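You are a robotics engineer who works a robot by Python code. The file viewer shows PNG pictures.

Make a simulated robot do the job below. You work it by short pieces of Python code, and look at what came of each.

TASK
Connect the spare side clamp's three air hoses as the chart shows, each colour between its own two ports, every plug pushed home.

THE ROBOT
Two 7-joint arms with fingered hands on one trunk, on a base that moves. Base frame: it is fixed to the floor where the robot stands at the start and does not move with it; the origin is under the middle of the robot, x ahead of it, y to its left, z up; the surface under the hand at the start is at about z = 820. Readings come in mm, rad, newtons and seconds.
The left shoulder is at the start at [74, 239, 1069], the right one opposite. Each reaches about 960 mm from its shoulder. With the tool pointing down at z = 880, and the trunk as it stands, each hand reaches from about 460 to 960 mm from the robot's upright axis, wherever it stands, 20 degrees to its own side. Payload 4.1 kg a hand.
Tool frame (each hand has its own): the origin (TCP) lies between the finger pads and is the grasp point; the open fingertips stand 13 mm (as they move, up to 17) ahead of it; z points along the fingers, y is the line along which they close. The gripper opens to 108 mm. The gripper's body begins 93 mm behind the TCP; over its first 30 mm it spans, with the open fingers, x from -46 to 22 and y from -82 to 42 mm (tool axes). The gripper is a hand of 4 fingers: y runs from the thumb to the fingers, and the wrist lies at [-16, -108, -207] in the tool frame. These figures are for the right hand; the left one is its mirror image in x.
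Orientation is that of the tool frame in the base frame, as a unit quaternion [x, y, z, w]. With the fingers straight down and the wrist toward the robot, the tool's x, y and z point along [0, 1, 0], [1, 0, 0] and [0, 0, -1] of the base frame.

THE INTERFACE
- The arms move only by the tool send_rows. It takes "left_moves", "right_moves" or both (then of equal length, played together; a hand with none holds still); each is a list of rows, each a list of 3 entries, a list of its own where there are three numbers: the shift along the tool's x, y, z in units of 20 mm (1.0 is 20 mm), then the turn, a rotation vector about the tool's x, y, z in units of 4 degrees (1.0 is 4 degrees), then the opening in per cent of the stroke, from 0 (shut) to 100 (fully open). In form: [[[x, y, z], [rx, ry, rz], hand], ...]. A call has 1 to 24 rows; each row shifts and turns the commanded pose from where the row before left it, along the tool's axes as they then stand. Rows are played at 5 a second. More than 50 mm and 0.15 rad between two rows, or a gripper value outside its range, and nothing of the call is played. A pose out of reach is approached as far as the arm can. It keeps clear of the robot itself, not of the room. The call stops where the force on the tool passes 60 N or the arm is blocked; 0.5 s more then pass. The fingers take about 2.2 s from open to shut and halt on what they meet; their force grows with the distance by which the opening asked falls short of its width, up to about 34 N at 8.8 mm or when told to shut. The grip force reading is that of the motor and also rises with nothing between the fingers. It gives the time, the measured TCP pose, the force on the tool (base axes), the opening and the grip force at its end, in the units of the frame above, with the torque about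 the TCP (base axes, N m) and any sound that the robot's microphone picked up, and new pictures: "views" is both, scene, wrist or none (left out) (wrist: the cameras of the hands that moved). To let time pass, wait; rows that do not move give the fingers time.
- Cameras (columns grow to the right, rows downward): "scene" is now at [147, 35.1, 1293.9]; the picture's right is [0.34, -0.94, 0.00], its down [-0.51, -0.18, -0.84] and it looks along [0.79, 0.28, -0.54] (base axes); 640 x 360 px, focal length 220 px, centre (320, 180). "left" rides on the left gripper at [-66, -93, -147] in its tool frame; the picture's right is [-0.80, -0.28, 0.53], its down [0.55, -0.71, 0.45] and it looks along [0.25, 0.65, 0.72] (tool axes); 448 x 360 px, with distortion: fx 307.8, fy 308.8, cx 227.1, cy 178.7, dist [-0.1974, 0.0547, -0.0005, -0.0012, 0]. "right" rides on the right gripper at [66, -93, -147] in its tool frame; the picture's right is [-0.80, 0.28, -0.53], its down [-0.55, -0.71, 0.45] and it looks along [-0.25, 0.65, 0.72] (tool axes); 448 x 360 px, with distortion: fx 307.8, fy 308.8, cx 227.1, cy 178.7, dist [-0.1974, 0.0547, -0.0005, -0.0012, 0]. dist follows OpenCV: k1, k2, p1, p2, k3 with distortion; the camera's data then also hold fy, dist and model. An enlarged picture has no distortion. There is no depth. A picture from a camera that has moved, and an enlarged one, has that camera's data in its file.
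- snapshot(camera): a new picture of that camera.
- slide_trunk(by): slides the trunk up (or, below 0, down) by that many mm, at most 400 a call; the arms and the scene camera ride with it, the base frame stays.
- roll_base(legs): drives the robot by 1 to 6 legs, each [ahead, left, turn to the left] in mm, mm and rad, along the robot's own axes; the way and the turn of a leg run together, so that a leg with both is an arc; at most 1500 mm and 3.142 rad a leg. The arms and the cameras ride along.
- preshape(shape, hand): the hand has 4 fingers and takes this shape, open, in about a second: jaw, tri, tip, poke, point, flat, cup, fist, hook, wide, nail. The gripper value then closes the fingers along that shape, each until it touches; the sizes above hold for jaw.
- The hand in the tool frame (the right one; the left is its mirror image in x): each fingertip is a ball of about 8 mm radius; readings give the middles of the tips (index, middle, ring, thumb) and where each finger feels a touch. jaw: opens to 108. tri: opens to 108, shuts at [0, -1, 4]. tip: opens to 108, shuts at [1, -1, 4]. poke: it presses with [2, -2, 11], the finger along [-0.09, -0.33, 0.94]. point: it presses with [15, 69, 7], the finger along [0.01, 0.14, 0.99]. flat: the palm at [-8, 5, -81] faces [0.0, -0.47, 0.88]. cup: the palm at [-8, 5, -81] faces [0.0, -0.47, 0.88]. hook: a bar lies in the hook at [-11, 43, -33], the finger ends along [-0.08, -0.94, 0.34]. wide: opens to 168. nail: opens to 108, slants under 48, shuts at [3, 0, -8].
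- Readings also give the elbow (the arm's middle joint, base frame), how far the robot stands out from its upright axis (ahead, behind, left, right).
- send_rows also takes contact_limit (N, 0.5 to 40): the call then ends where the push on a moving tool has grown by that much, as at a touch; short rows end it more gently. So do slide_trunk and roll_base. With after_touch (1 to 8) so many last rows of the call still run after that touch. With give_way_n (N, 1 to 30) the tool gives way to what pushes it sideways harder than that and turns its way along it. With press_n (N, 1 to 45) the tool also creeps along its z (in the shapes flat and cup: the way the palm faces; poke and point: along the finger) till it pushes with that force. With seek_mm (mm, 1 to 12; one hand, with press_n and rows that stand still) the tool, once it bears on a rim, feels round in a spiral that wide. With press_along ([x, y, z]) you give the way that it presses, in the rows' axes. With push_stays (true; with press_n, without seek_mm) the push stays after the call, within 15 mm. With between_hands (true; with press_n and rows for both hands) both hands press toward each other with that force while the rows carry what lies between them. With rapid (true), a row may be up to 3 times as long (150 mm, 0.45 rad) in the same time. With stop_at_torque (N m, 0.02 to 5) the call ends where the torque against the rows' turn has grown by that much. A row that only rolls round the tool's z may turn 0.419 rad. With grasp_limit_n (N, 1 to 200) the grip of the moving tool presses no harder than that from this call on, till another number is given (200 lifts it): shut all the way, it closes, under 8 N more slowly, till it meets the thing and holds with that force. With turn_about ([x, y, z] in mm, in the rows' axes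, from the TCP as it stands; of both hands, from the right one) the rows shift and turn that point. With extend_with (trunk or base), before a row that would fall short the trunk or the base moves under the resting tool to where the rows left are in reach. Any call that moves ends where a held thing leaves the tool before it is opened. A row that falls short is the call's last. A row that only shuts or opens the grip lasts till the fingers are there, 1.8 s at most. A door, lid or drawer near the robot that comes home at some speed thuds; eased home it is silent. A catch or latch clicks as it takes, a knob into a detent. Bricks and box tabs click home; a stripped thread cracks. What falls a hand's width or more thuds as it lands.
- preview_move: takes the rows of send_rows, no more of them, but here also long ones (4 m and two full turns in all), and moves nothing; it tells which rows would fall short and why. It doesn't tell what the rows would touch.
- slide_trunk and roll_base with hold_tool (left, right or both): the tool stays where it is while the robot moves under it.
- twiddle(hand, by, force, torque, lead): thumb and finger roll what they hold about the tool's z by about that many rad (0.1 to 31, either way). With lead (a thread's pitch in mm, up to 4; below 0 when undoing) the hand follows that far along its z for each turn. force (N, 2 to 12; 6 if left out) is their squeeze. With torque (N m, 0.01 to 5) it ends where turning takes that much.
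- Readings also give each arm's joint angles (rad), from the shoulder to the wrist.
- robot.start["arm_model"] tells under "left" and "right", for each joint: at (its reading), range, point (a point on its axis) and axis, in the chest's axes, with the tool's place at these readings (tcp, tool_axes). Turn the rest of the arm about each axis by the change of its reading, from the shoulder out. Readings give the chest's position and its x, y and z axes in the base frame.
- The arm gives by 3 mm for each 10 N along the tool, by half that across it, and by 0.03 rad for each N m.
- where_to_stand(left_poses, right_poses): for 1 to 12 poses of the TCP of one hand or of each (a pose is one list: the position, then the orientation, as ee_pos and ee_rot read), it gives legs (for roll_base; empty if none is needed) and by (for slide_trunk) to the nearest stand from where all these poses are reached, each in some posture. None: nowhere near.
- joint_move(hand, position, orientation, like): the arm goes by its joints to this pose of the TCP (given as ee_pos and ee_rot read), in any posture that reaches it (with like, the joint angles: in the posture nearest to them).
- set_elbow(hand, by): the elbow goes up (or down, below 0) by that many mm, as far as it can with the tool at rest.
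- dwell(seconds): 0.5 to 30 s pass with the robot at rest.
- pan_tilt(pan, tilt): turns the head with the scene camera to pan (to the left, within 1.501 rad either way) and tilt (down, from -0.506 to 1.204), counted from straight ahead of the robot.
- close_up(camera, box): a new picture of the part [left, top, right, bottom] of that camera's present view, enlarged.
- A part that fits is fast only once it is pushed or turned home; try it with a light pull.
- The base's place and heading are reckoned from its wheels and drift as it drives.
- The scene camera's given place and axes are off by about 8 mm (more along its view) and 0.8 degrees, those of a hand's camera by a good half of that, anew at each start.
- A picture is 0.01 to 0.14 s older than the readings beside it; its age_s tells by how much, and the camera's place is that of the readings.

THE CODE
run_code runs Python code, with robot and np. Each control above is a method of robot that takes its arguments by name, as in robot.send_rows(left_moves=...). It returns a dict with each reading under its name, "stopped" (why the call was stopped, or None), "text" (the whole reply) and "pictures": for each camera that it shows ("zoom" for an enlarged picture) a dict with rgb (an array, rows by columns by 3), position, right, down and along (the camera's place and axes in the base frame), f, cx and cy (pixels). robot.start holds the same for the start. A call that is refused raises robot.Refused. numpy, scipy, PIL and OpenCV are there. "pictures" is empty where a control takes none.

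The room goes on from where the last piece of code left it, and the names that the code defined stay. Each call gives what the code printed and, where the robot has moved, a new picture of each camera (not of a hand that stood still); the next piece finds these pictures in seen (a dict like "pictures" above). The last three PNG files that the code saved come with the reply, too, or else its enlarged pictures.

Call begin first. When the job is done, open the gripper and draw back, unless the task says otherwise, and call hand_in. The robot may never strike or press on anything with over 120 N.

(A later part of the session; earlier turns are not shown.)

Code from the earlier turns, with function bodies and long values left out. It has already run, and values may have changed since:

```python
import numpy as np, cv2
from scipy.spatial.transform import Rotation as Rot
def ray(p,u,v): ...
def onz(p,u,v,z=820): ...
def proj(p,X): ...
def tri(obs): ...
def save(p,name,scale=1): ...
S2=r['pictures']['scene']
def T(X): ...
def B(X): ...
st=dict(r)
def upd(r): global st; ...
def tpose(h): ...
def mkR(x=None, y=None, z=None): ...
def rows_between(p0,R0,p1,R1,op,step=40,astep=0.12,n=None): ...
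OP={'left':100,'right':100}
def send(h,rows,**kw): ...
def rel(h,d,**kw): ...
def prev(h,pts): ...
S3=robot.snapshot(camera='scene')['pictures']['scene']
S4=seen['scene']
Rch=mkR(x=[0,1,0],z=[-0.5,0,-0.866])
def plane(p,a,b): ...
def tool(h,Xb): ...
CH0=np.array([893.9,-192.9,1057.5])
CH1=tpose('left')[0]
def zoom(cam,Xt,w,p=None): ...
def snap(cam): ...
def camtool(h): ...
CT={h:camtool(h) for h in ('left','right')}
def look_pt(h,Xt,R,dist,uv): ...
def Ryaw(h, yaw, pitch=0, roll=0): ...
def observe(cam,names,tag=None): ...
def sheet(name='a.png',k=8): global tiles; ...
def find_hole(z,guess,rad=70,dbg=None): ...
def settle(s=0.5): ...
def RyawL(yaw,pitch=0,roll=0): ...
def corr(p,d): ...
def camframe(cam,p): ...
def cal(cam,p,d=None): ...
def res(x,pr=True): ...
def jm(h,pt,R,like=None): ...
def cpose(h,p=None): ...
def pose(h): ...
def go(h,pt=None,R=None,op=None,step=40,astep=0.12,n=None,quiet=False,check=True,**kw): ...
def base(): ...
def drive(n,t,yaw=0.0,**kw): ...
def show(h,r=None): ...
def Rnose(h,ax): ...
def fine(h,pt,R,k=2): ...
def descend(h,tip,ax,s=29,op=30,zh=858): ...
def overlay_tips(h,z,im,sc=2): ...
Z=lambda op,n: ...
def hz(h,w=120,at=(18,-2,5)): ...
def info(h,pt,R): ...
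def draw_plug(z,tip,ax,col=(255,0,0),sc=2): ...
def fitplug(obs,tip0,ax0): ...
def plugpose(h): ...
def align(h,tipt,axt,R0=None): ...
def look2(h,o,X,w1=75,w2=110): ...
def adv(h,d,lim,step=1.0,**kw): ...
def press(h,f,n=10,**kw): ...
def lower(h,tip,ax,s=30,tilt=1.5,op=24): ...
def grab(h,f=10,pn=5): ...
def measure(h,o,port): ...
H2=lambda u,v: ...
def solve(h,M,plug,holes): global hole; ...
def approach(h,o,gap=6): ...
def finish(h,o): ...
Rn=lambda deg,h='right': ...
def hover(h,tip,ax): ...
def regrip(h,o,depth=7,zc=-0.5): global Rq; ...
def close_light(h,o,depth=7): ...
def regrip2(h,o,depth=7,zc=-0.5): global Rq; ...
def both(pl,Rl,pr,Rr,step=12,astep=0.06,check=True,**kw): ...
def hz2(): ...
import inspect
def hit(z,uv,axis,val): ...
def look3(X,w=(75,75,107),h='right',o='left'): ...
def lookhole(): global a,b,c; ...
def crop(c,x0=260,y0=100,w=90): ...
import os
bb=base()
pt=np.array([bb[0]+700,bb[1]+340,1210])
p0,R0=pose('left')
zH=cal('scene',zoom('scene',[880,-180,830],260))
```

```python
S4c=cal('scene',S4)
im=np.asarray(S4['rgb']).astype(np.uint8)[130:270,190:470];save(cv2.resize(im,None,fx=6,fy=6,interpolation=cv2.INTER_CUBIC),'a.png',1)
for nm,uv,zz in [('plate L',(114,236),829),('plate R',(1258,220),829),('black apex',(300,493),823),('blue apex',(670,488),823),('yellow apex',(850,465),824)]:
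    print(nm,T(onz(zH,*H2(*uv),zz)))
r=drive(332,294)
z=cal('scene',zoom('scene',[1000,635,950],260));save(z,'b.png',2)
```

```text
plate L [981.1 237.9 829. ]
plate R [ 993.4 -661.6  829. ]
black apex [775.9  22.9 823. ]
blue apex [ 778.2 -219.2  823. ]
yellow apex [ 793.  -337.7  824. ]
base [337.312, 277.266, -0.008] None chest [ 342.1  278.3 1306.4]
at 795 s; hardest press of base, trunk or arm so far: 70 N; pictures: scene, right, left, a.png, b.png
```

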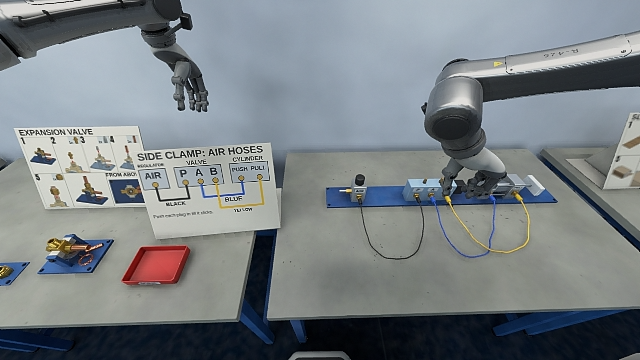

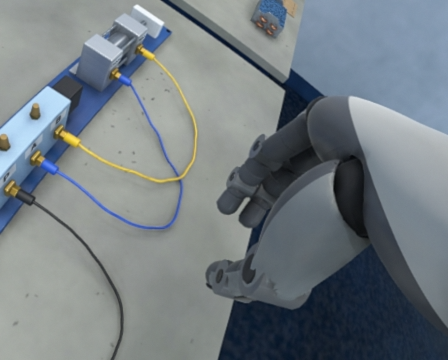

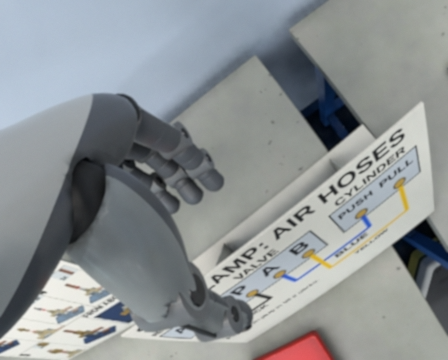

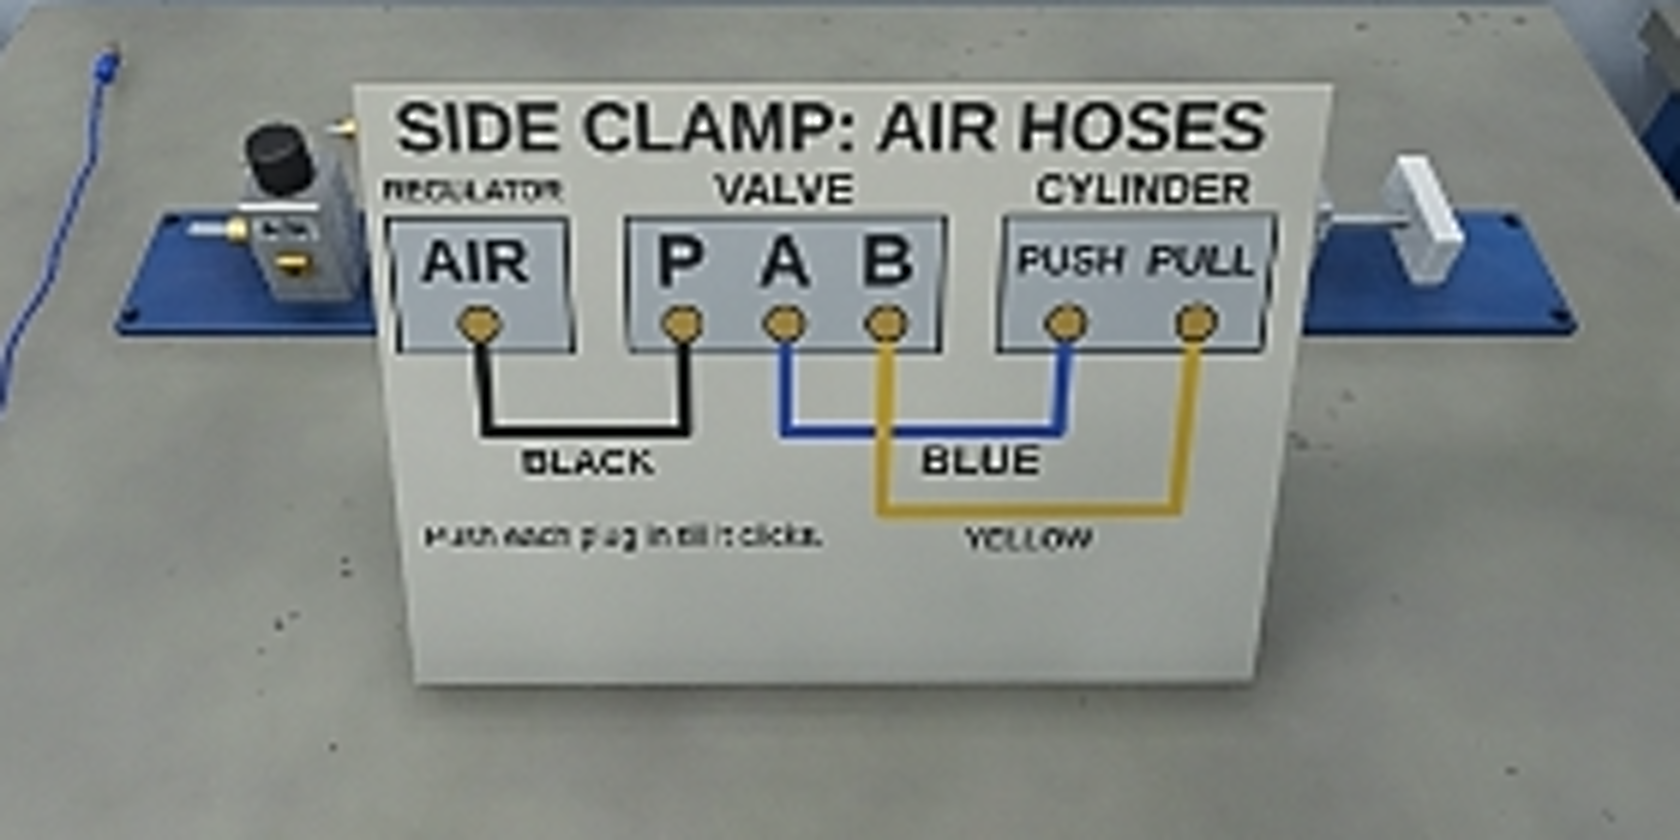

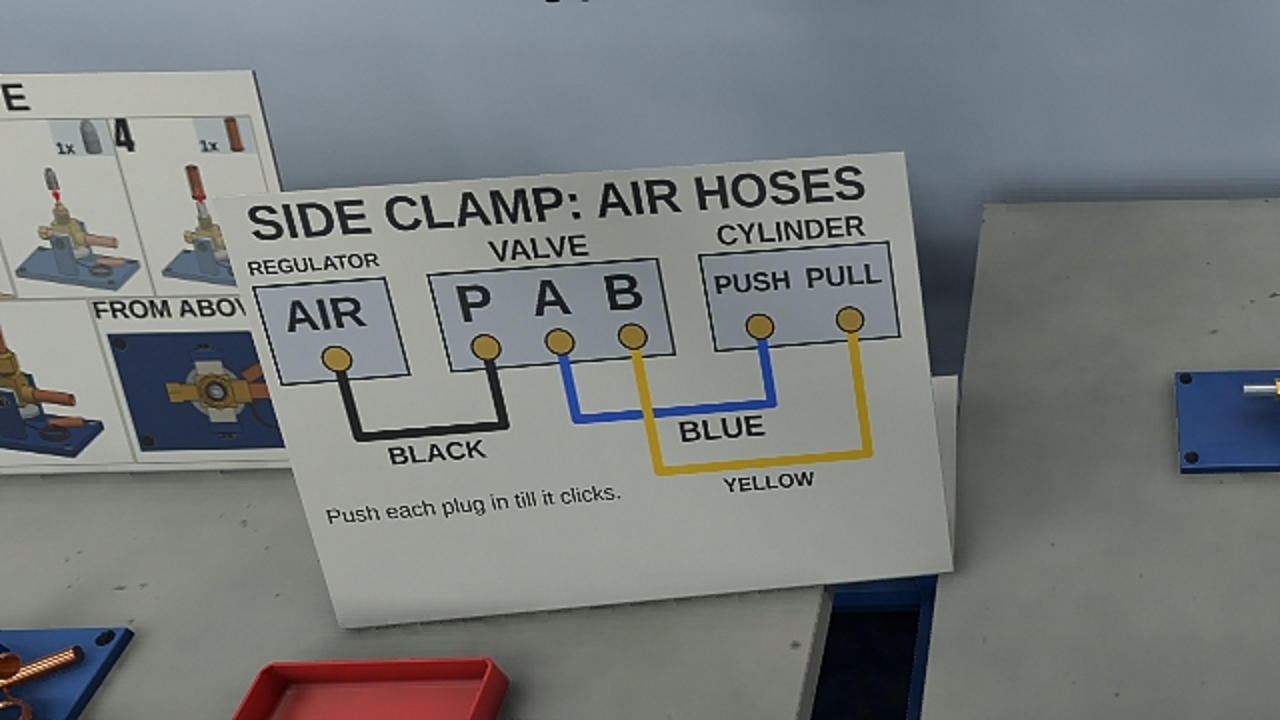

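```python
f6=lambda u,v:(190+(u+0.5)/6-0.5,130+(v+0.5)/6-0.5)
O={}
for nm,uv,zz in [('plateL',(116,328),829),('plateR',(1578,327),829),('BL',(415,684),823),('BR',(1253,681),823),('TL',(352,85),1081),('TR',(1334,85),1081)]:
    O[nm]=T(onz(S4c,*f6(*uv),zz));print(nm,O[nm])
P={}
for nm,uv,zz in [('BL',(341,627),823),('BR',(953,571),823),('TL',(212,197),1081),('TR',(903,152),1081),('plateL',(1181,468),829)]:
    P[nm]=T(onz(z,*H2(*uv),zz));print('now',nm,P[nm])
print(tpose('left')[0])
```

```text
plateL [991.3 240.  829. ]
plateR [ 990. -663.  829.]
BL [761.8  17.2 823. ]
BR [ 761.8 -408.2  823. ]
TL [ 919.8   19.1 1081. ]
TR [ 919.5 -410.4 1081. ]
now BL [855.7 833.1 823. ]
now BR [895.8 412.2 823. ]
now TL [1009.2  850.9 1081. ]
now TR [1051.1  428.8 1081. ]
now plateL [981.9 244.1 829. ]
[1036.5  616.8 1212. ]
at 795 s; hardest press of base, trunk or arm so far: 70 N; pictures: none, as the robot has not moved
```

```python
ims=[]
for nm in ['S5','S6','S7','Sx']:
    v=globals()[nm]
    try:
        print(nm,T(v['position']),T(v['along']),v['rgb'].shape);im=np.asarray(v['rgb']).astype(np.uint8).copy()
        vv=cal('scene',v) if nm in('S5','S6','S7') else v
        for k in ['BL','BR','TL','TR']:
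            u=proj(vv,B(P[k]));cv2.circle(im,(int(round(u[0])),int(round(u[1]))),2,(255,0,0),-1)
        ims.append(cv2.resize(im,(640,360)))
    except Exception as e: print(nm,e)
while len(ims)<4: ims.append(np.zeros((360,640,3),np.uint8))
save(np.vstack([np.hstack(ims[:2]),np.hstack(ims[2:])]),'a.png',1.4)
```

```text
S5 [ 476.2 -168.  1458.4] [ 0.7  0.  -0.8] (360, 640, 3)
S6 [ 472.1  323.8 1462.1] [ 0.7  0.2 -0.7] (360, 640, 3)
S7 [ 472.6 -167.  1463.8] [ 0.7 -0.  -0.7] (360, 640, 3)
Sx [ 534.7 -137.2 1503.5] [ 0.7 -0.  -0.7] (360, 640, 3)
at 795 s; hardest press of base, trunk or arm so far: 70 N; pictures: a.png
```

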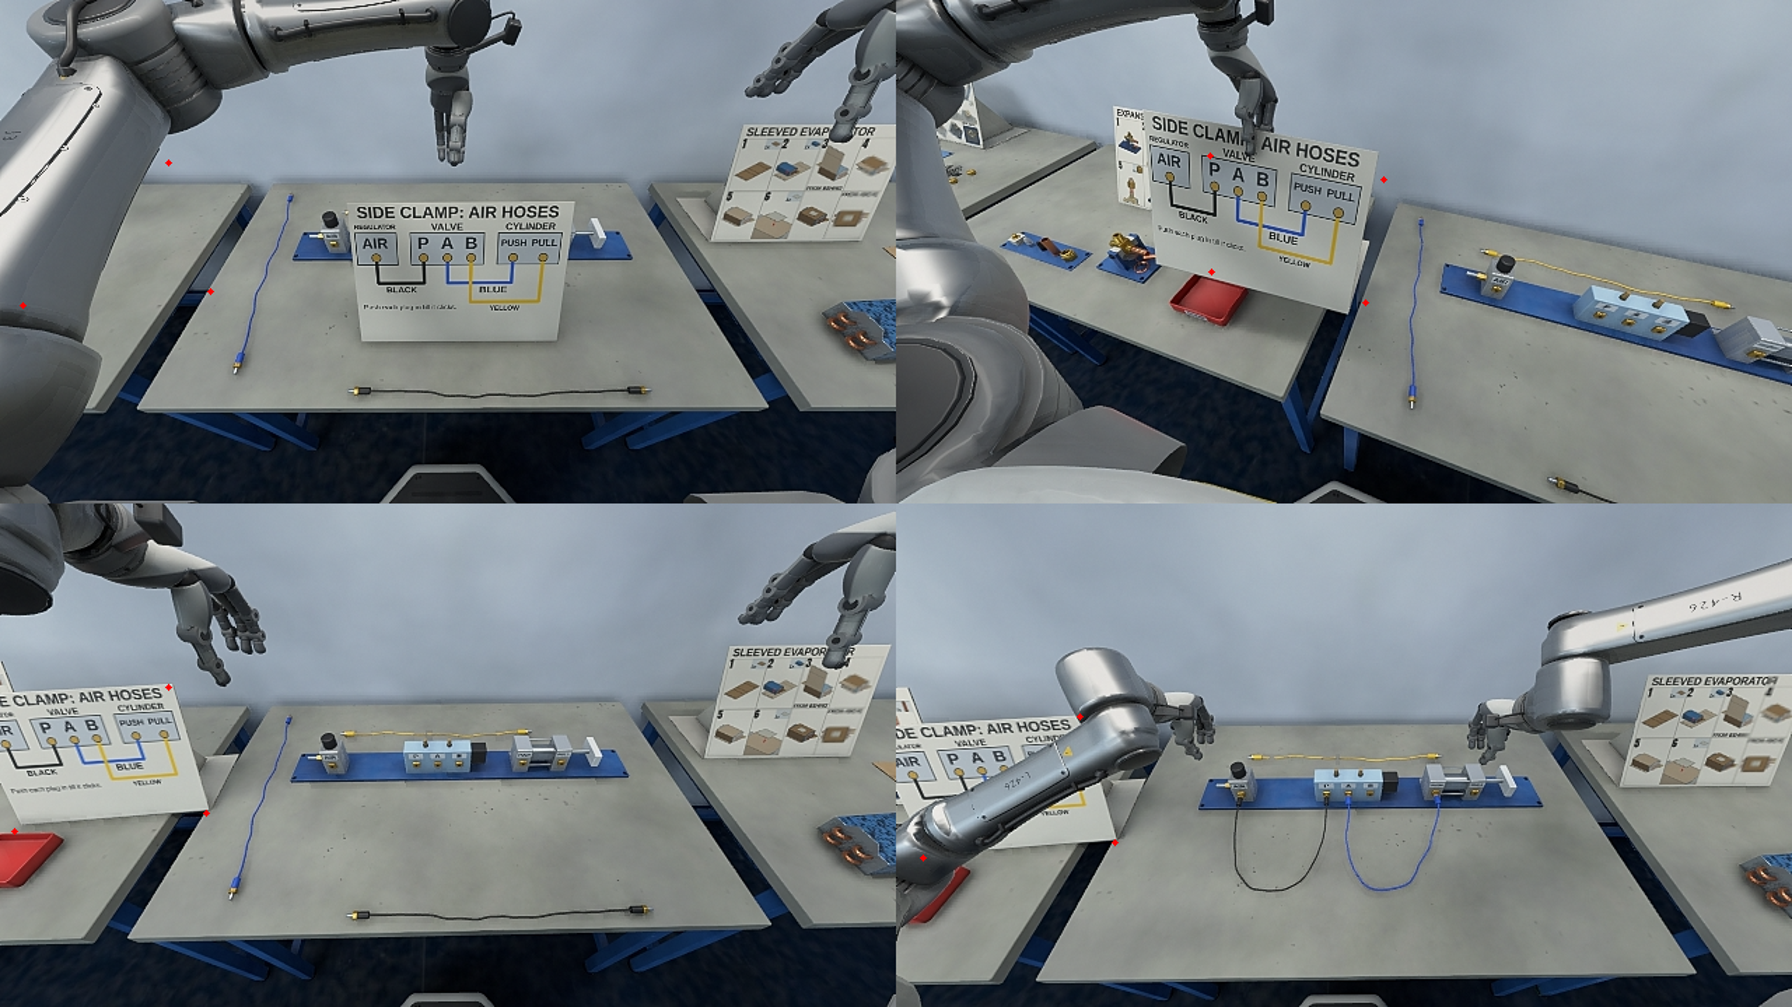

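```python
yawc=np.arctan2(P['TR'][0]-P['TL'][0],P['TL'][1]-P['TR'][1]);print(np.degrees(yawc))
Rz=Rot.from_euler('z',yawc)
Rc2=Rz*Rch
G=(P['TL']+P['TR'])/2+Rz.apply(CH0-(O['TL']+O['TR'])/2);print(G)
zt=T(Rc2.apply([0,0,1]))
go('left',G-zt*75,Rc2,step=15,contact_limit=3);settle()
zl=cal('left',robot.snapshot(camera='left')['pictures']['left'])
z2=cal('left',zoom('left',(P['TL']+P['TR'])/2,300));zs=cal('scene',zoom('scene',(P['TL']+P['TR'])/2,160))
def mark(z,pts,sc=2):
    im=cv2.resize(np.asarray(z['rgb']).astype(np.uint8),None,fx=sc,fy=sc)
    for p in pts:
        u=(proj(z,B(p))+0.5)*sc;cv2.circle(im,(int(u[0]),int(u[1])),3,(255,0,0),-1)
    return im
pts=[P['TL']+(P['TR']-P['TL'])*k/10 for k in range(11)]
save(mark(z2,pts),'a.png');save(mark(zs,pts),'b.png')
```

```text
5.65717044022466
[1004.2  640.1 1057.5]
left pos [1042.3  644.9 1120.6] x [-0.095, 0.995, -0.002] y [0.863, 0.081, -0.499] z [-0.497, -0.05, -0.866]
   F [0.2 0.7 0. ] M [-0.02, -0.03, -0.01] open 75.9 grip 0.0 elbow [ 716.   766.6 1376.7] q [1.47, 1.114, -1.41, 1.412, 1.656, -1.381, 0.698] clock 799.3
   > left joints allow a turn about the tool's z of: [1.222, -1.571]
at 800 s; hardest press of base, trunk or arm so far: 70 N; pictures: scene, left, a.png, b.png
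```

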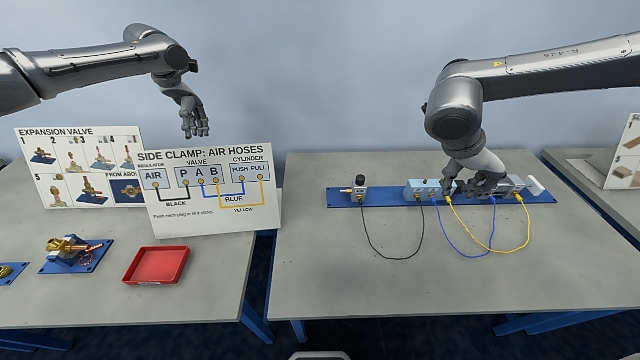

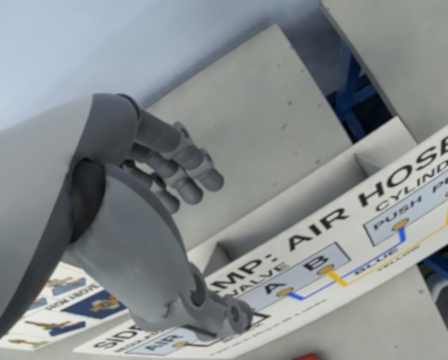

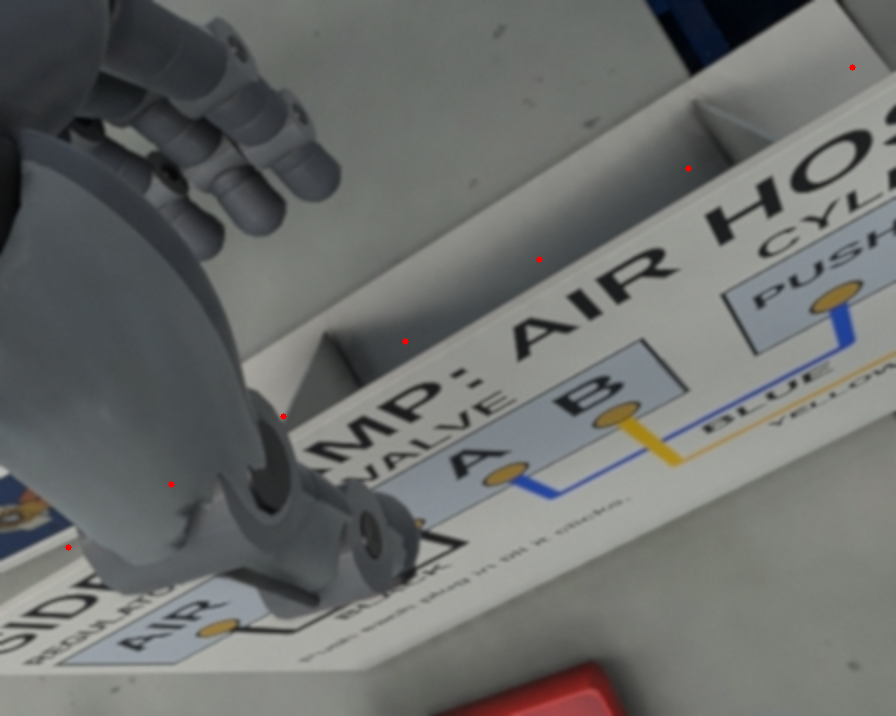

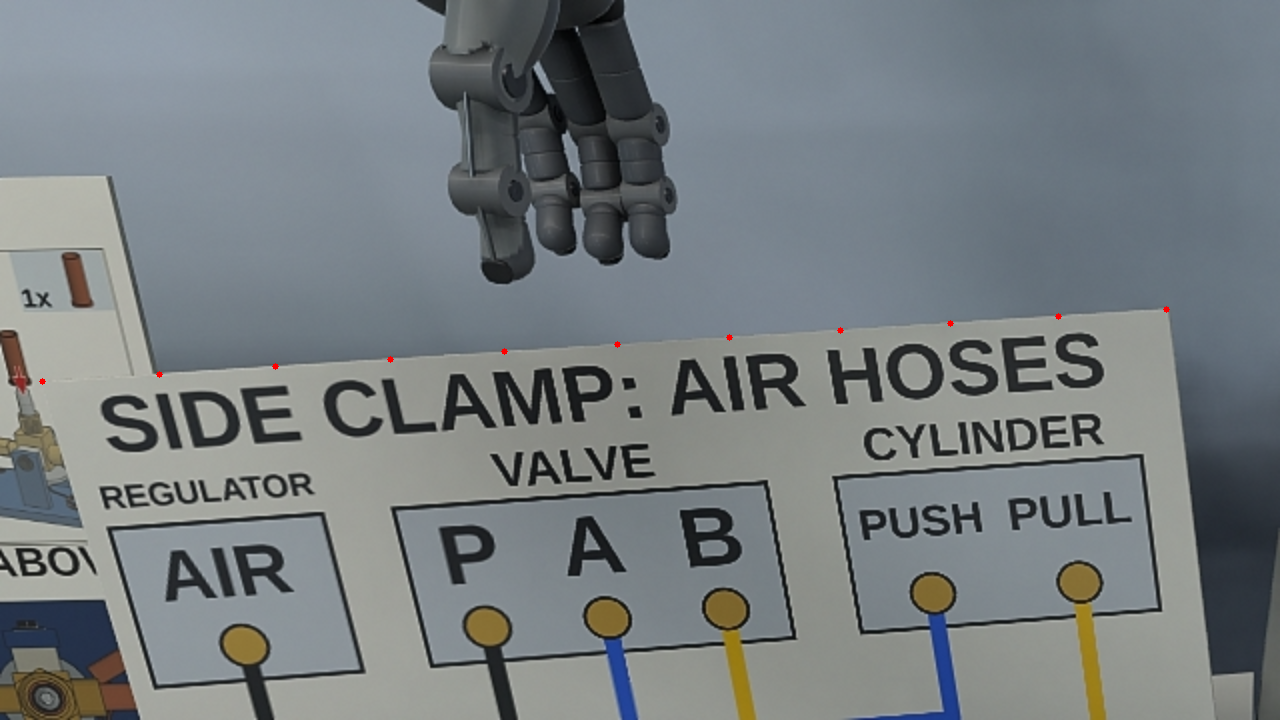

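```python
for nm,ul,us in [('A',(506,474),(607,618)),('B',(617,415),(725,609)),('PUSH',(836,297),(932,593)),('AIR',(218,628),(244,646))]:
    X,e=tri([(z2,*H2(*ul)),(zs,*H2(*us))]);print(nm,T(X),e,'tool',tool('left',X))
for nm,uv in [('gusL',(327,335)),('gusR',(697,100)),('footR',(835,-3)),('foot',(245,362))]:
    X=T(onz(z2,*H2(*uv),825));print(nm,X,Rz.inv().apply(X-G))
```

```text
A [967.5 655.3 991.4] [0.7 0.7] tool [ 17.9   0.8 148.8]
B [971.8 609.3 991.9] [0.6 0.6] tool [-28.4   0.5 148.6]
PUSH [979.8 527.9 992.2] [0.3 0.3] tool [-110.2    0.6  148.4]
AIR [954.4 794.5 990.1] [0.9 0.9] tool [157.7   1.4 149.6]
gusL [1042.9  761.7  825. ] [  50.5  117.2 -232.5]
gusR [1068.3  510.9  825. ] [  51.  -134.8 -232.5]
footR [1083.2  428.6  825. ] [  57.7 -218.2 -232.5]
foot [1050.4  819.9  825. ] [  63.7  174.4 -232.5]
at 800 s; hardest press of base, trunk or arm so far: 70 N; pictures: none, as the robot has not moved
```

```python
p,R=pose('left');G2=T(p+R.apply([-5,1.5,72.5]));print(G2)
go('left',G2,Rc2,step=8,contact_limit=3);settle()
r=send('left',Z(0,6));OP['left']=0;show('left',r);r=settle();show('left',r)
```

```text
[1008.2  636.4 1057.3]
left pos [1008.1  635.6 1057.9] x [-0.105, 0.994, 0.001] y [0.862, 0.092, -0.499] z [-0.496, -0.052, -0.867]
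   F [-0.7  0.6 -0.7] M [-0.0, 0.02, 0.01] open 75.9 grip 0.1 elbow [ 699.8  788.5 1355.9] q [1.374, 1.161, -1.449, 1.587, 1.576, -1.264, 0.826] clock 803.1
   > left joints allow a turn about the tool's z of: [1.396, -1.92]
left pos [1008.7  635.4 1057.1] x [-0.104, 0.995, -0.003] y [0.863, 0.088, -0.498] z [-0.495, -0.055, -0.867]
   F [-1.1  0.1  0.2] M [-0.06, -0.04, -0.04] open 0.1 grip 33.8 elbow [ 699.7  785.4 1357.3] q [1.374, 1.162, -1.447, 1.588, 1.578, -1.262, 0.824] clock 808.5
   > left_mean force: [0.0, 0.03, 0.15]
   > left_touch: [[-9.0, -1.9, 5.1], [7.4, -1.8, 3.3], [26.8, -1.1, 0.4], [-1.2, -5.4, 3.3]]
   > left joints allow a turn about the tool's z of: [1.396, -1.92]
left pos [1008.7  635.4 1057. ] x [-0.104, 0.995, -0.003] y [0.863, 0.088, -0.498] z [-0.495, -0.055, -0.867]
   F [ 0.1 -0.2  0. ] M [-0.08, -0.11, -0.04] open 0.1 grip 34.0 elbow [ 697.5  786.4 1356.4] q [1.374, 1.162, -1.447, 1.588, 1.578, -1.262, 0.824] clock 809.0
   > left_mean force: [0.49, -0.13, -0.16]
   > left_touch: [[-8.8, -2.2, 4.1], [7.4, -1.2, 3.1], [27.3, -1.8, -0.3], [-1.7, -4.6, 3.3]]
at 809 s; hardest press of base, trunk or arm so far: 70 N; pictures: scene, left
```

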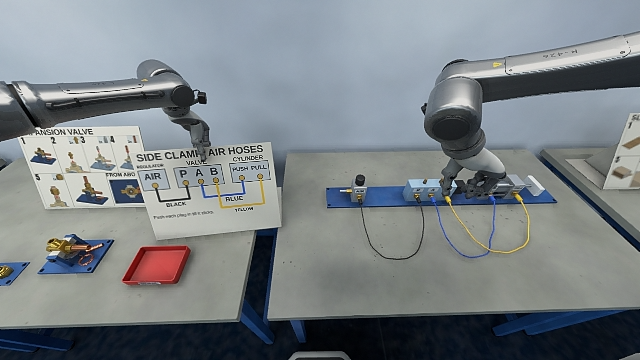

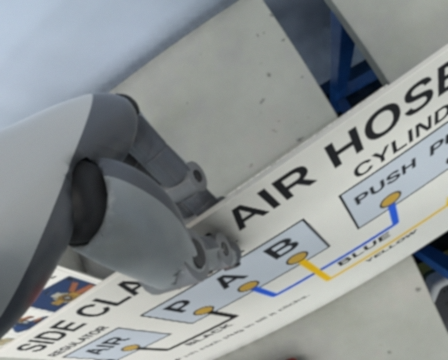

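```python
GL,RL=tpose('left')[0],pose('left')[1]
go('left',GL+[0,0,25],step=5,contact_limit=8);r=settle(1);show('left',r)
go('left',GL+[0,-10,143],step=10);r=settle(1);show('left',r)
z=cal('scene',zoom('scene',[950,630,1100],300));save(z,'a.png',2)
```

```text
left pos [1009.6  634.9 1084.6] x [-0.103, 0.995, -0.002] y [0.86, 0.088, -0.502] z [-0.499, -0.053, -0.865]
   F [-0.7 -0.3 -2.3] M [-0.02, -0.09, -0.02] open 0.1 grip 33.6 elbow [ 697.   783.7 1371.2] q [1.438, 1.176, -1.463, 1.585, 1.627, -1.299, 0.808] clock 810.5
   > left_touch: [[-9.0, -1.7, 4.9], [6.6, -2.5, 4.0], [27.0, -4.0, -0.3], [-1.4, -4.3, 2.4]]
   > left joints allow a turn about the tool's z of: [1.571, -1.92]
left pos [1009.6  634.7 1084.5] x [-0.103, 0.995, -0.001] y [0.86, 0.088, -0.502] z [-0.5, -0.053, -0.865]
   F [-0.7 -1.  -3.2] M [-0.01, -0.11, -0.03] open 0.1 grip 34.2 elbow [ 697.   783.7 1371.2] q [1.438, 1.176, -1.463, 1.585, 1.627, -1.299, 0.81] clock 811.5
   > left_mean force: [-0.02, -0.04, -2.79]
   > left_touch: [[-9.1, -1.7, 5.4], [7.0, -1.3, 4.5], [27.2, -3.5, -0.2], [-0.5, -4.7, 2.7]]
left pos [1006.1  625.4 1198.3] x [-0.103, 0.995, -0.001] y [0.861, 0.088, -0.501] z [-0.498, -0.053, -0.865]
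   F [ 0.4 -0.5 -3.3] M [-0.01, -0.13, 0.01] open 0.1 grip 34.0 elbow [ 692.   778.2 1420.7] q [1.58, 1.204, -1.384, 1.564, 1.723, -1.489, 0.794] clock 814.9
   > left_touch: [[-9.3, -1.1, 4.7], [8.0, -2.2, 3.7], [26.8, -2.5, -0.5], [-1.5, -5.0, 1.8]]
   > left joints allow a turn about the tool's z of: [1.571, -1.745]
left pos [1006.1  625.6 1198.3] x [-0.103, 0.995, -0.001] y [0.861, 0.089, -0.501] z [-0.498, -0.053, -0.865]
   F [-1.1  0.  -3.1] M [0.0, -0.1, 0.02] open 0.1 grip 34.1 elbow [ 692.   778.2 1420.7] q [1.58, 1.204, -1.384, 1.564, 1.723, -1.489, 0.794] clock 815.9
   > left_mean force: [-0.25, 0.18, -2.88]
   > left_touch: [[-9.3, -1.5, 4.8], [8.4, -2.0, 3.2], [27.7, -3.2, -0.3], [-0.9, -4.6, 1.9]]
at 816 s; hardest press of base, trunk or arm so far: 70 N; pictures: scene, left, a.png
```

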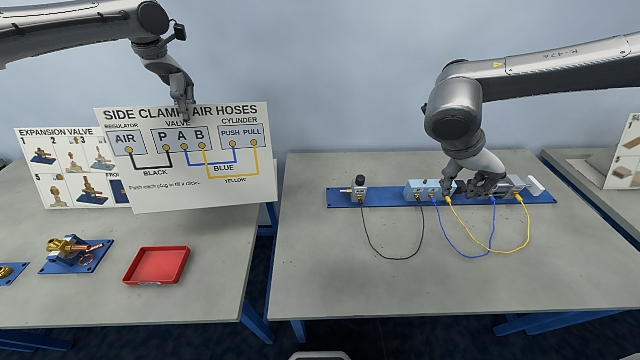

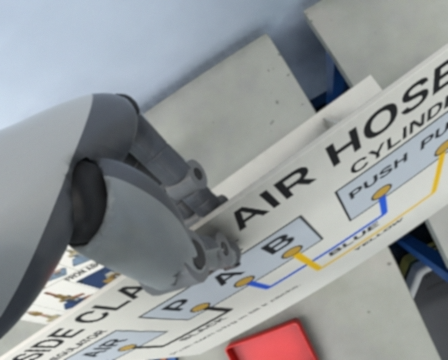

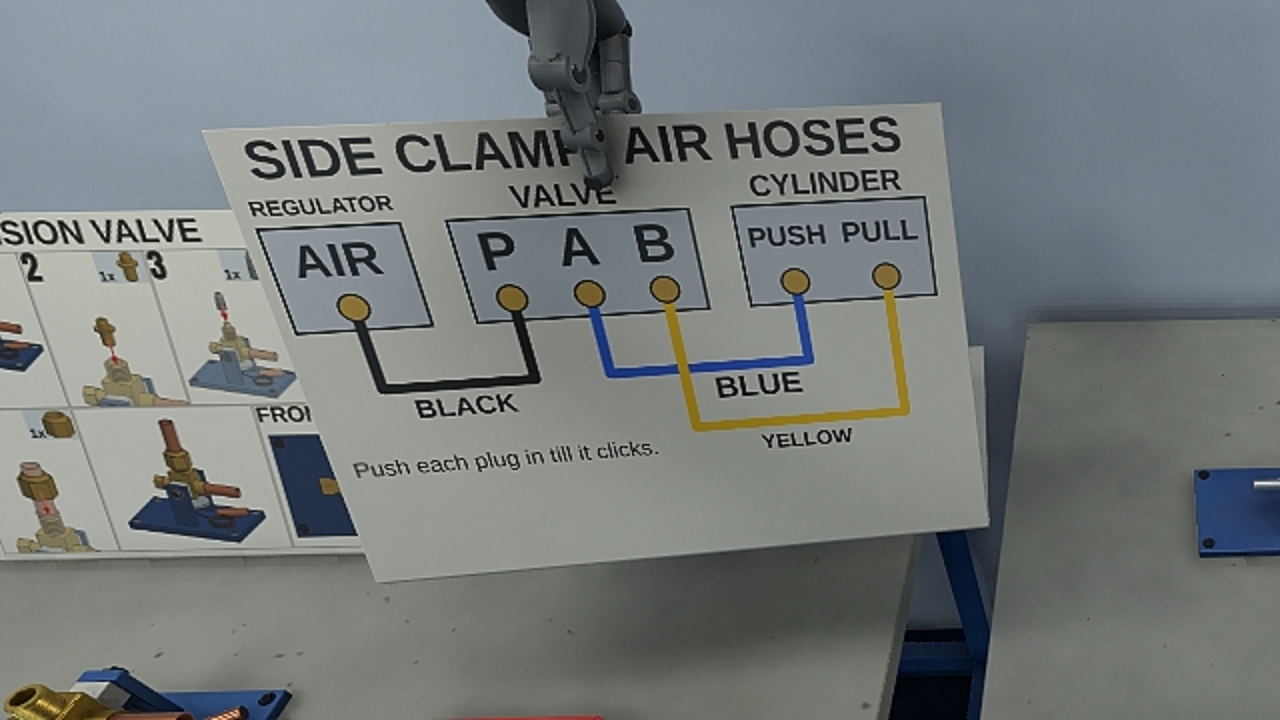

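```python
Rsq=Rot.from_euler('z',-np.arctan2(-T(RL.apply([1,0,0]))[0],T(RL.apply([1,0,0]))[1]))*RL
print(np.round(T(Rsq.apply([1,0,0])),3).tolist(),np.round(T(Rsq.apply([0,0,1])),3).tolist())
go('left',[900,540,1205],Rsq,step=12,astep=0.03,contact_limit=8)
go('right',[800,-100,1130],step=25,quiet=True)
r=drive(230,277);r=drive(230,-290)
show('left',settle(1))
```

```text
[-0.0, 1.0, -0.003] [-0.498, -0.003, -0.867]
left pos [ 900.5  539.3 1205.4] x [0.002, 1.0, 0.002] y [0.869, -0.001, -0.495] z [-0.495, 0.003, -0.869]
   F [-0.2 -0.2 -2.6] M [-0.02, -0.1, 0.02] open 0.1 grip 34.3 elbow [ 662.4  800.7 1437.5] q [1.618, 1.309, -1.349, 2.044, 1.745, -1.468, 1.079] clock 821.8
   > left_touch: [[-8.6, -1.5, 5.1], [7.5, -2.3, 5.1], [25.8, -3.4, -0.1], [-0.8, -4.4, 3.0]]
   > left joints allow a turn about the tool's z of: [2.094, -2.269]
base [229.491, 278.988, 0.004] None chest [ 236.2  278.8 1306.7]
base [232.331, -302.83, -0.001] None chest [ 236.1 -301.8 1307.7]
left pos [ 791.8  -41.7 1203.9] x [-0.002, 1.0, 0.001] y [0.868, 0.003, -0.496] z [-0.496, -0.001, -0.868]
   F [ 0.3  0.4 -2.8] M [-0.03, -0.15, 0.01] open 0.1 grip 34.0 elbow [ 551.3  217.6 1438.6] q [1.618, 1.307, -1.349, 2.042, 1.745, -1.468, 1.077] clock 829.8
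   > left_mean force: [0.28, -0.25, -2.73]
   > left_touch: [[-8.4, -1.0, 4.8], [7.4, -2.9, 5.4], [26.3, -4.6, -0.2], [-0.2, -4.1, 2.1]]
at 830 s; hardest press of base, trunk or arm so far: 70 N; pictures: scene, right, left
```

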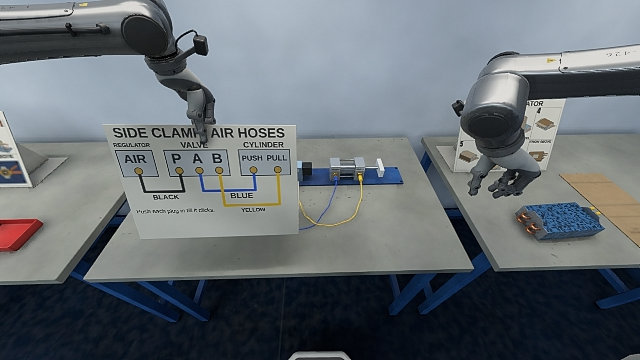

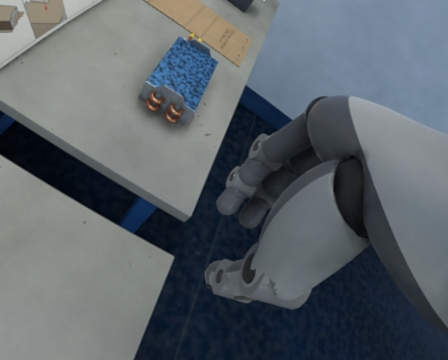

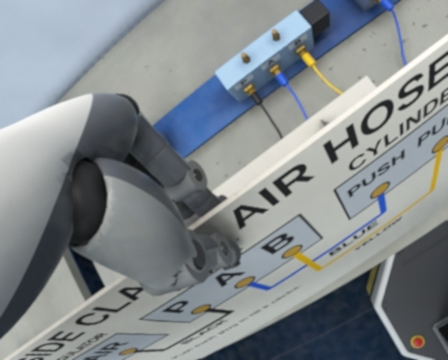

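```python
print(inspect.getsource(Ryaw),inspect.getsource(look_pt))
zp=cal('scene',zoom('scene',[990,-560,829],107));save(zp,'a.png',2)
p0,R0=pose('right')
for yaw,tl in [(50,-12),(60,-12),(70,-15),(80,-15),(60,-25),(70,-25)]:
    Rv_=Ryaw('right',yaw,tl);pv_=look_pt('right',[850,-300,840],Rv_,520,(130,130))
    t=robot.preview_move(right_moves=rows_between(p0,R0,B(pv_),Rv_,30,n=10))['text']
    print(yaw,tl,pv_,np.round(T(Rv_.apply([-0.25,0.65,0.72])),2).tolist(),'cam',T(B(pv_)+Rv_.apply([66,-93,-147])),np.round(np.degrees((R0.inv()*Rv_).magnitude())),t[:150].replace('\n',' '))
```

```text
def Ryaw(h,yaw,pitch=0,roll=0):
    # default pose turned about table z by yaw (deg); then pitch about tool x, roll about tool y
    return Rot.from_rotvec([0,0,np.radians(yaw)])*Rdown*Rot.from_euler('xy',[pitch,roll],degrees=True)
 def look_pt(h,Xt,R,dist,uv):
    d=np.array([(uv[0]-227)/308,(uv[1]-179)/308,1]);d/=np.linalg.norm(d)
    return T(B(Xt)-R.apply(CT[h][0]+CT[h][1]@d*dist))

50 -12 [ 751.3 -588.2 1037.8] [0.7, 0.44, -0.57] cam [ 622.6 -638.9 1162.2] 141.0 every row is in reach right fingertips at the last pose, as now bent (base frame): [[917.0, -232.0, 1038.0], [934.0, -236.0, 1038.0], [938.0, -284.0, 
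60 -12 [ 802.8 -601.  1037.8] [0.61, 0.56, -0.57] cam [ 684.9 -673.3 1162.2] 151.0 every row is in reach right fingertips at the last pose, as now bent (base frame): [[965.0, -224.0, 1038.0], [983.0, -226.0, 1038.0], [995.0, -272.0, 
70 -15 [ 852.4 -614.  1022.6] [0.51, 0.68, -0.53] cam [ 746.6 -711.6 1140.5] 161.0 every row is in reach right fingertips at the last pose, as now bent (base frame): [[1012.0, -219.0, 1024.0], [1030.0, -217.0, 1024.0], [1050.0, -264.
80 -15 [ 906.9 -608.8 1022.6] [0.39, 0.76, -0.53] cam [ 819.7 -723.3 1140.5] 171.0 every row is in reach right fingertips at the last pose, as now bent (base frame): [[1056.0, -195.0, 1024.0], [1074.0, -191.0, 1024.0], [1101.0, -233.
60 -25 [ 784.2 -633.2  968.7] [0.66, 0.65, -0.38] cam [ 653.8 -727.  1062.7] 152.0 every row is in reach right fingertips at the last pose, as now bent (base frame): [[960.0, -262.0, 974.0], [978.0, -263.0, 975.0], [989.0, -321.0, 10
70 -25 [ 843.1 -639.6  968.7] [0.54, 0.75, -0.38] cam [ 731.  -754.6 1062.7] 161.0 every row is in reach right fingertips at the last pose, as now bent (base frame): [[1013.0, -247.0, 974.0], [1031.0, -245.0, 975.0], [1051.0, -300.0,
at 830 s; hardest press of base, trunk or arm so far: 70 N; pictures: scene, a.png
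```

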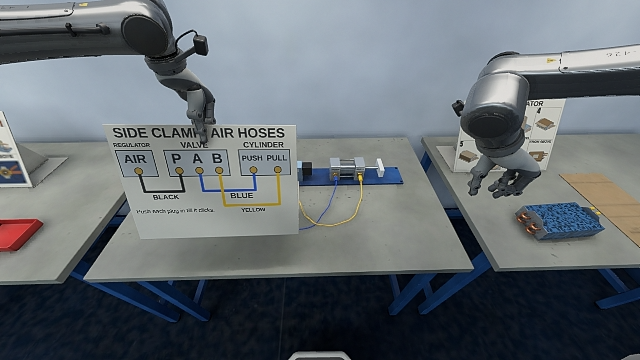

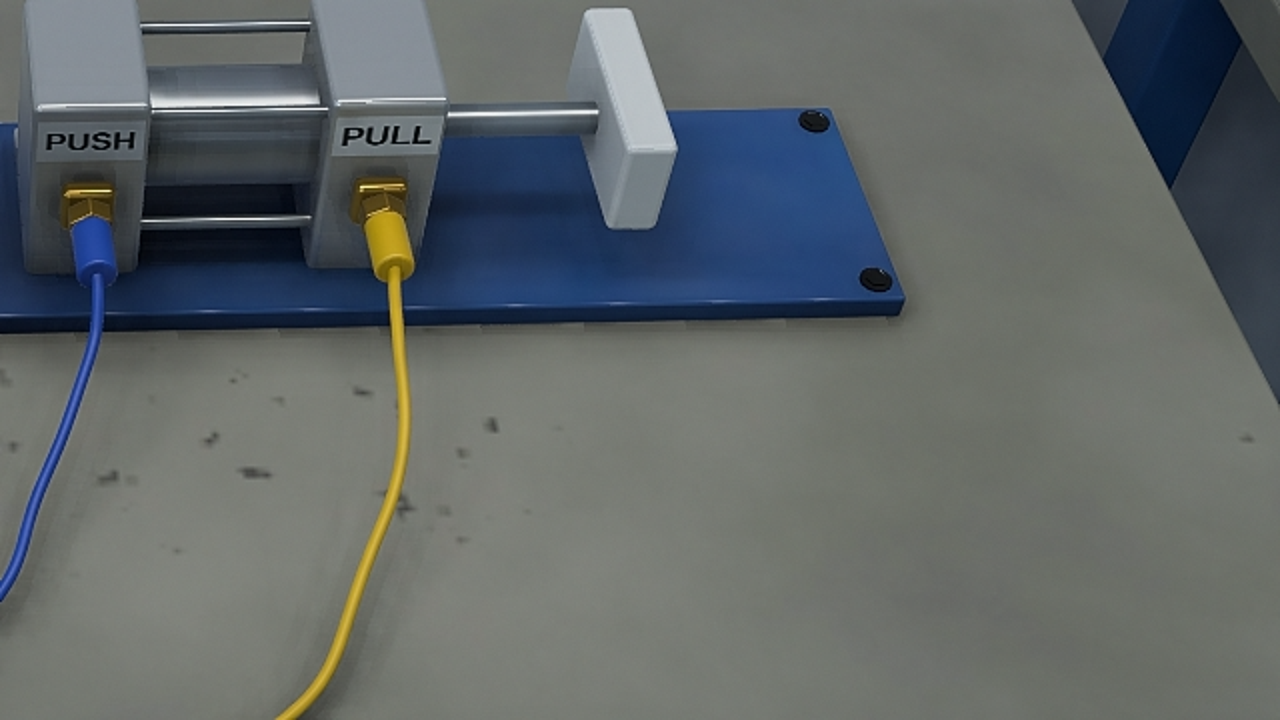

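```python
plR=T(onz(zp,*H2(905,300),829));print('plateR',plR)
Rv_=Ryaw('right',92,-15);pv_=look_pt('right',[860,-300,840],Rv_,540,(130,130));print(pv_,T(B(pv_)+Rv_.apply([66,-93,-147])),T(B(pv_)+Rv_.apply([-16,-108,-207])))
p0,R0=pose('right');pm=B([800,-660,1120]);Rm=Ryaw('right',0,-5)
t=robot.preview_move(right_moves=rows_between(p0,R0,pm,Rm,30,n=8)+rows_between(pm,Rm,B(pv_),Rv_,30,n=8))['text'];print(t)
if 'every row is in reach' in t:
    go('right',T(pm),Rm,step=25,astep=0.1);go('right',pv_,Rv_,step=25,astep=0.1)
```

```text
plateR [ 998.4 -665.2  829. ]
[ 982.1 -606.4 1034.2] [ 920.6 -736.5 1152.1] [1003.6 -763.6 1206.2]
right hand would fall short: row 11, 12, 13, 14, 15, 16 (row 11: joint 7 at its end (1 is at the shoulder); short by 27.0 mm and 0.209 rad; another posture of the arm reaches the last pose; with extend_with the robot looks for a place from which the rows are in reach)
right fingertips at the last pose, as now bent (base frame): [[1121.0, -168.0, 1036.0], [1137.0, -159.0, 1036.0], [1173.0, -195.0, 1090.0], [1150.0, -206.0, 1024.0]]
at 830 s; hardest press of base, trunk or arm so far: 70 N; pictures: scene
```

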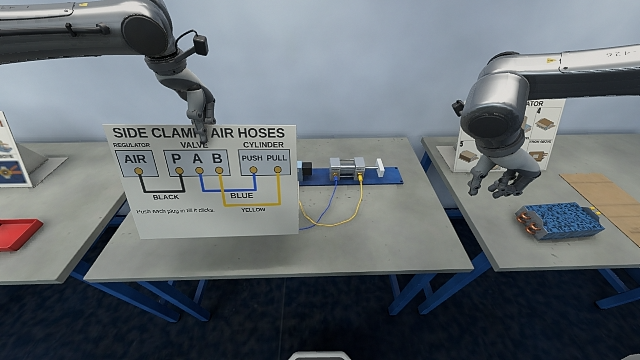

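```python
pm=B([800,-680,1120]);Rm=Ryaw('right',-180,-5)
for yaw in (92,100,110):
    Rv_=Ryaw('right',yaw,-15);pv_=look_pt('right',[860,-300,840],Rv_,540,(130,130))
    t=robot.preview_move(right_moves=rows_between(p0,R0,pm,Rm,30,n=8)+rows_between(pm,Rm,B(pv_),Rv_,30,n=8))['text'];print(yaw,pv_,T(B(pv_)+Rv_.apply([66,-93,-147])),T(B(pv_)+Rv_.apply([-16,-108,-207])),t)
```

```text
92 [ 982.1 -606.4 1034.2] [ 920.6 -736.5 1152.1] [1003.6 -763.6 1206.2] right hand would fall short: row 15, 16 (row 15: joint 3 at its end (1 is at the shoulder); short by 28.0 mm and 0.192 rad; another posture of the arm reaches the last pose; with extend_with the robot looks for a place from which the rows are in reach)
right fingertips at the last pose, as now bent (base frame): [[1121.0, -168.0, 1036.0], [1137.0, -159.0, 1036.0], [1173.0, -195.0, 1090.0], [1150.0, -206.0, 1025.0]]
100 [1023.5 -586.4 1034.2] [ 980.7 -723.8 1152.1] [1066.7 -739.1 1206.2] right hand would fall short: row 12, 13, 14, 15, 16 (row 12: joint 3, 6 at its end (1 is at the shoulder); short by 17.0 mm and 0.087 rad; no clear posture reaches the last pose from here; it does with the base 100.0 mm ahead and 0.0 to the left and the trunk moved by -150.0; it does with the tool turned by [-0.122, -0.506, -0.087] rad about the base axes; with extend_with the robot looks for a place from which the rows are in reach)
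right fingertips at the last pose, as now bent (base frame): [[1149.0, -136.0, 1036.0], [1164.0, -126.0, 1036.0], [1205.0, -156.0, 1090.0], [1184.0, -169.0, 1024.0]]
110 [1070.8 -553.7 1034.2] [1052.5 -696.4 1152.1] [1139.8 -696.6 1206.2] right hand would fall short: row 11, 12, 13, 14, 15, 16 (row 11: joint 3, 6 at its end (1 is at the shoulder); short by 19.0 mm and 0.07 rad; no clear posture reaches the last pose from here; it does with the base 200.0 mm ahead and 0.0 to the left; with extend_with the robot looks for a place from which the rows are in reach)
right fingertips at the last pose, as now bent (base frame): [[1178.0, -92.0, 1036.0], [1191.0, -79.0, 1036.0], [1236.0, -102.0, 1090.0], [1218.0, -119.0, 1025.0]]
at 830 s; hardest press of base, trunk or arm so far: 70 N; pictures: scene
```

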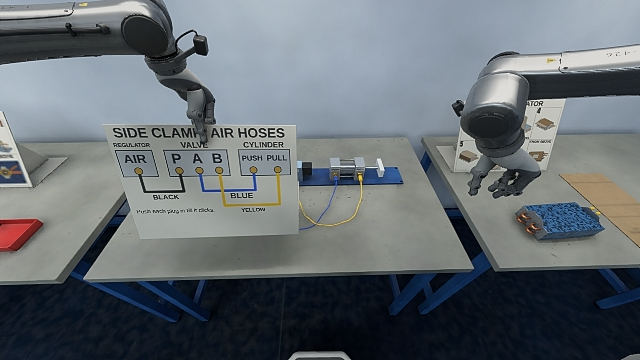

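```python
def uvof(h,pt,R,X):
    c=B(pt)+R.apply(CT[h][0]);Mx=R.as_matrix()@CT[h][1];d=Mx.T@(B(X)-c);return np.round([227+308*d[0]/d[2],179+308*d[1]/d[2]])
for yaw,tl,rl,pt_ in [(100,-15,0,[900,-620,1030]),(110,-15,0,[860,-620,1030]),(95,-10,0,[920,-620,1030]),(90,-10,0,[900,-620,1010]),(80,-15,0,[900,-620,1020]),(100,-5,0,[900,-620,1030])]:
    Rv_=Ryaw('right',yaw,tl,rl)
    t=robot.preview_move(right_moves=rows_between(p0,R0,pm,Rm,30,n=8)+rows_between(pm,Rm,B(pt_),Rv_,30,n=8))['text']
    print(yaw,tl,pt_,'cam',T(B(pt_)+Rv_.apply([66,-93,-147])),[uvof('right',pt_,Rv_,X).tolist() for X in ([780,-300,825],[940,-400,825],[940,0,825],[970,-200,872])],t[:110].replace('\n',' '))
```

```text
100 -15 [900, -620, 1030] cam [ 857.2 -757.4 1147.9] [[157.0, 144.0], [208.0, 234.0], [257.0, 142.0], [264.0, 171.0]] every row is in reach right fingertips at the last pose, as now bent (base frame): [[1048.0, -214.0, 1032.0], 
110 -15 [860, -620, 1030] cam [ 841.7 -762.7 1147.9] [[201.0, 177.0], [243.0, 272.0], [297.0, 181.0], [303.0, 212.0]] every row is in reach right fingertips at the last pose, as now bent (base frame): [[1009.0, -233.0, 1031.0], 
95 -10 [920, -620, 1030] cam [ 864.5 -742.4 1158.6] [[143.0, 113.0], [198.0, 204.0], [249.0, 106.0], [255.0, 137.0]] every row is in reach right fingertips at the last pose, as now bent (base frame): [[1068.0, -205.0, 1030.0], 
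90 -10 [900, -620, 1010] cam [ 834.  -737.1 1138.6] [[141.0, 104.0], [206.0, 196.0], [243.0, 92.0], [255.0, 124.0]] every row is in reach right fingertips at the last pose, as now bent (base frame): [[1051.0, -211.0, 1010.0], 
80 -15 [900, -620, 1020] cam [ 812.8 -734.5 1137.9] [[91.0, 111.0], [172.0, 199.0], [193.0, 87.0], [211.0, 120.0]] every row is in reach right fingertips at the last pose, as now bent (base frame): [[1054.0, -208.0, 1021.0], 
100 -5 [900, -620, 1030] cam [ 853.3 -735.3 1168.3] [[179.0, 112.0], [226.0, 207.0], [284.0, 108.0], [288.0, 142.0]] every row is in reach right fingertips at the last pose, as now bent (base frame): [[1048.0, -214.0, 1028.0],
at 830 s; hardest press of base, trunk or arm so far: 70 N; pictures: scene
```

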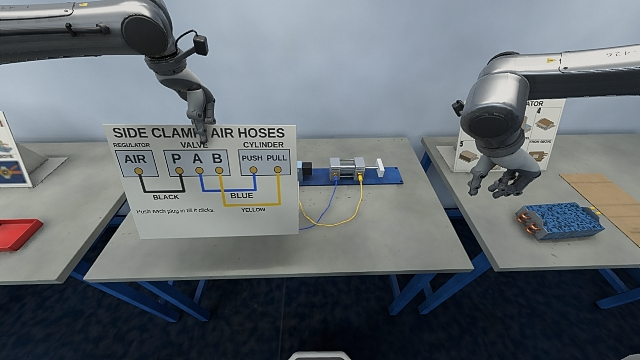

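```python
Rv_=Ryaw('right',95,-10)
go('right',T(pm),Rm,step=25,astep=0.1,quiet=True);go('right',[920,-620,1030],Rv_,step=25,astep=0.1)
dn,dt=plR[0]-993.4,plR[1]+661.6
tc=plR[1]+451.5+16;print('chart centre t',tc)
go('left',[700,tc+2,1200],Rsq,step=12,contact_limit=8)
go('left',[700,tc+2,1090],Rsq,step=10,contact_limit=5);r=settle(1)
za=cal('right',zoom('right',[780,-300,830],300));zb=cal('left',robot.snapshot(camera='left')['pictures']['left'])
save(za,'a.png',2)
```

```text
right pos [ 921.2 -620.6 1030.2] x [-0.997, -0.083, 0.002] y [-0.082, 0.982, 0.17] z [-0.017, 0.169, -0.985]
   F [ 0.1 -1.1  0. ] M [-0.04, -0.0, 0.0] open 32.2 grip 0.1 elbow [ 622.2 -777.7 1321.6] q [1.36, 1.014, -1.909, 0.897, -0.194, 1.285, 1.148] clock 836.8
   > right joints allow a turn about the tool's z of: [1.571, -0.698]
chart centre t -197.69263714616136
left pos [ 700.7 -194.9 1200.6] x [-0.001, 1.0, -0.002] y [0.867, 0.0, -0.498] z [-0.498, -0.002, -0.867]
   F [ 0.3 -0.3 -2.9] M [0.01, -0.12, 0.04] open 0.1 grip 34.8 elbow [ 609.2  151.9 1451.6] q [1.719, 1.089, -1.318, 2.318, 1.765, -1.457, 1.588] clock 844.5
   > left_touch: [[-9.0, -0.8, 5.2], [8.1, -1.7, 4.8], [26.9, -3.7, -0.3], [0.1, -4.8, 1.8]]
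   > left joints allow a turn about the tool's z of: [3.142, -2.269]
left pos [ 701.3 -193.7 1089.6] x [0.0, 1.0, -0.004] y [0.865, -0.002, -0.502] z [-0.502, -0.004, -0.865]
   F [ 0.5 -0.  -3.5] M [-0.05, -0.12, -0.01] open 0.1 grip 34.3 elbow [ 628.7  152.5 1387.9] q [1.525, 1.026, -1.457, 2.361, 1.457, -1.358, 1.665] clock 850.0
   > left_touch: [[-10.1, -1.8, 5.3], [9.2, -2.1, 5.0], [26.9, -3.9, -0.6], [-1.1, -5.3, 2.0]]
   > left joints allow a turn about the tool's z of: [4.189, -2.269]
at 851 s; hardest press of base, trunk or arm so far: 70 N; pictures: scene, right, left, a.png
```

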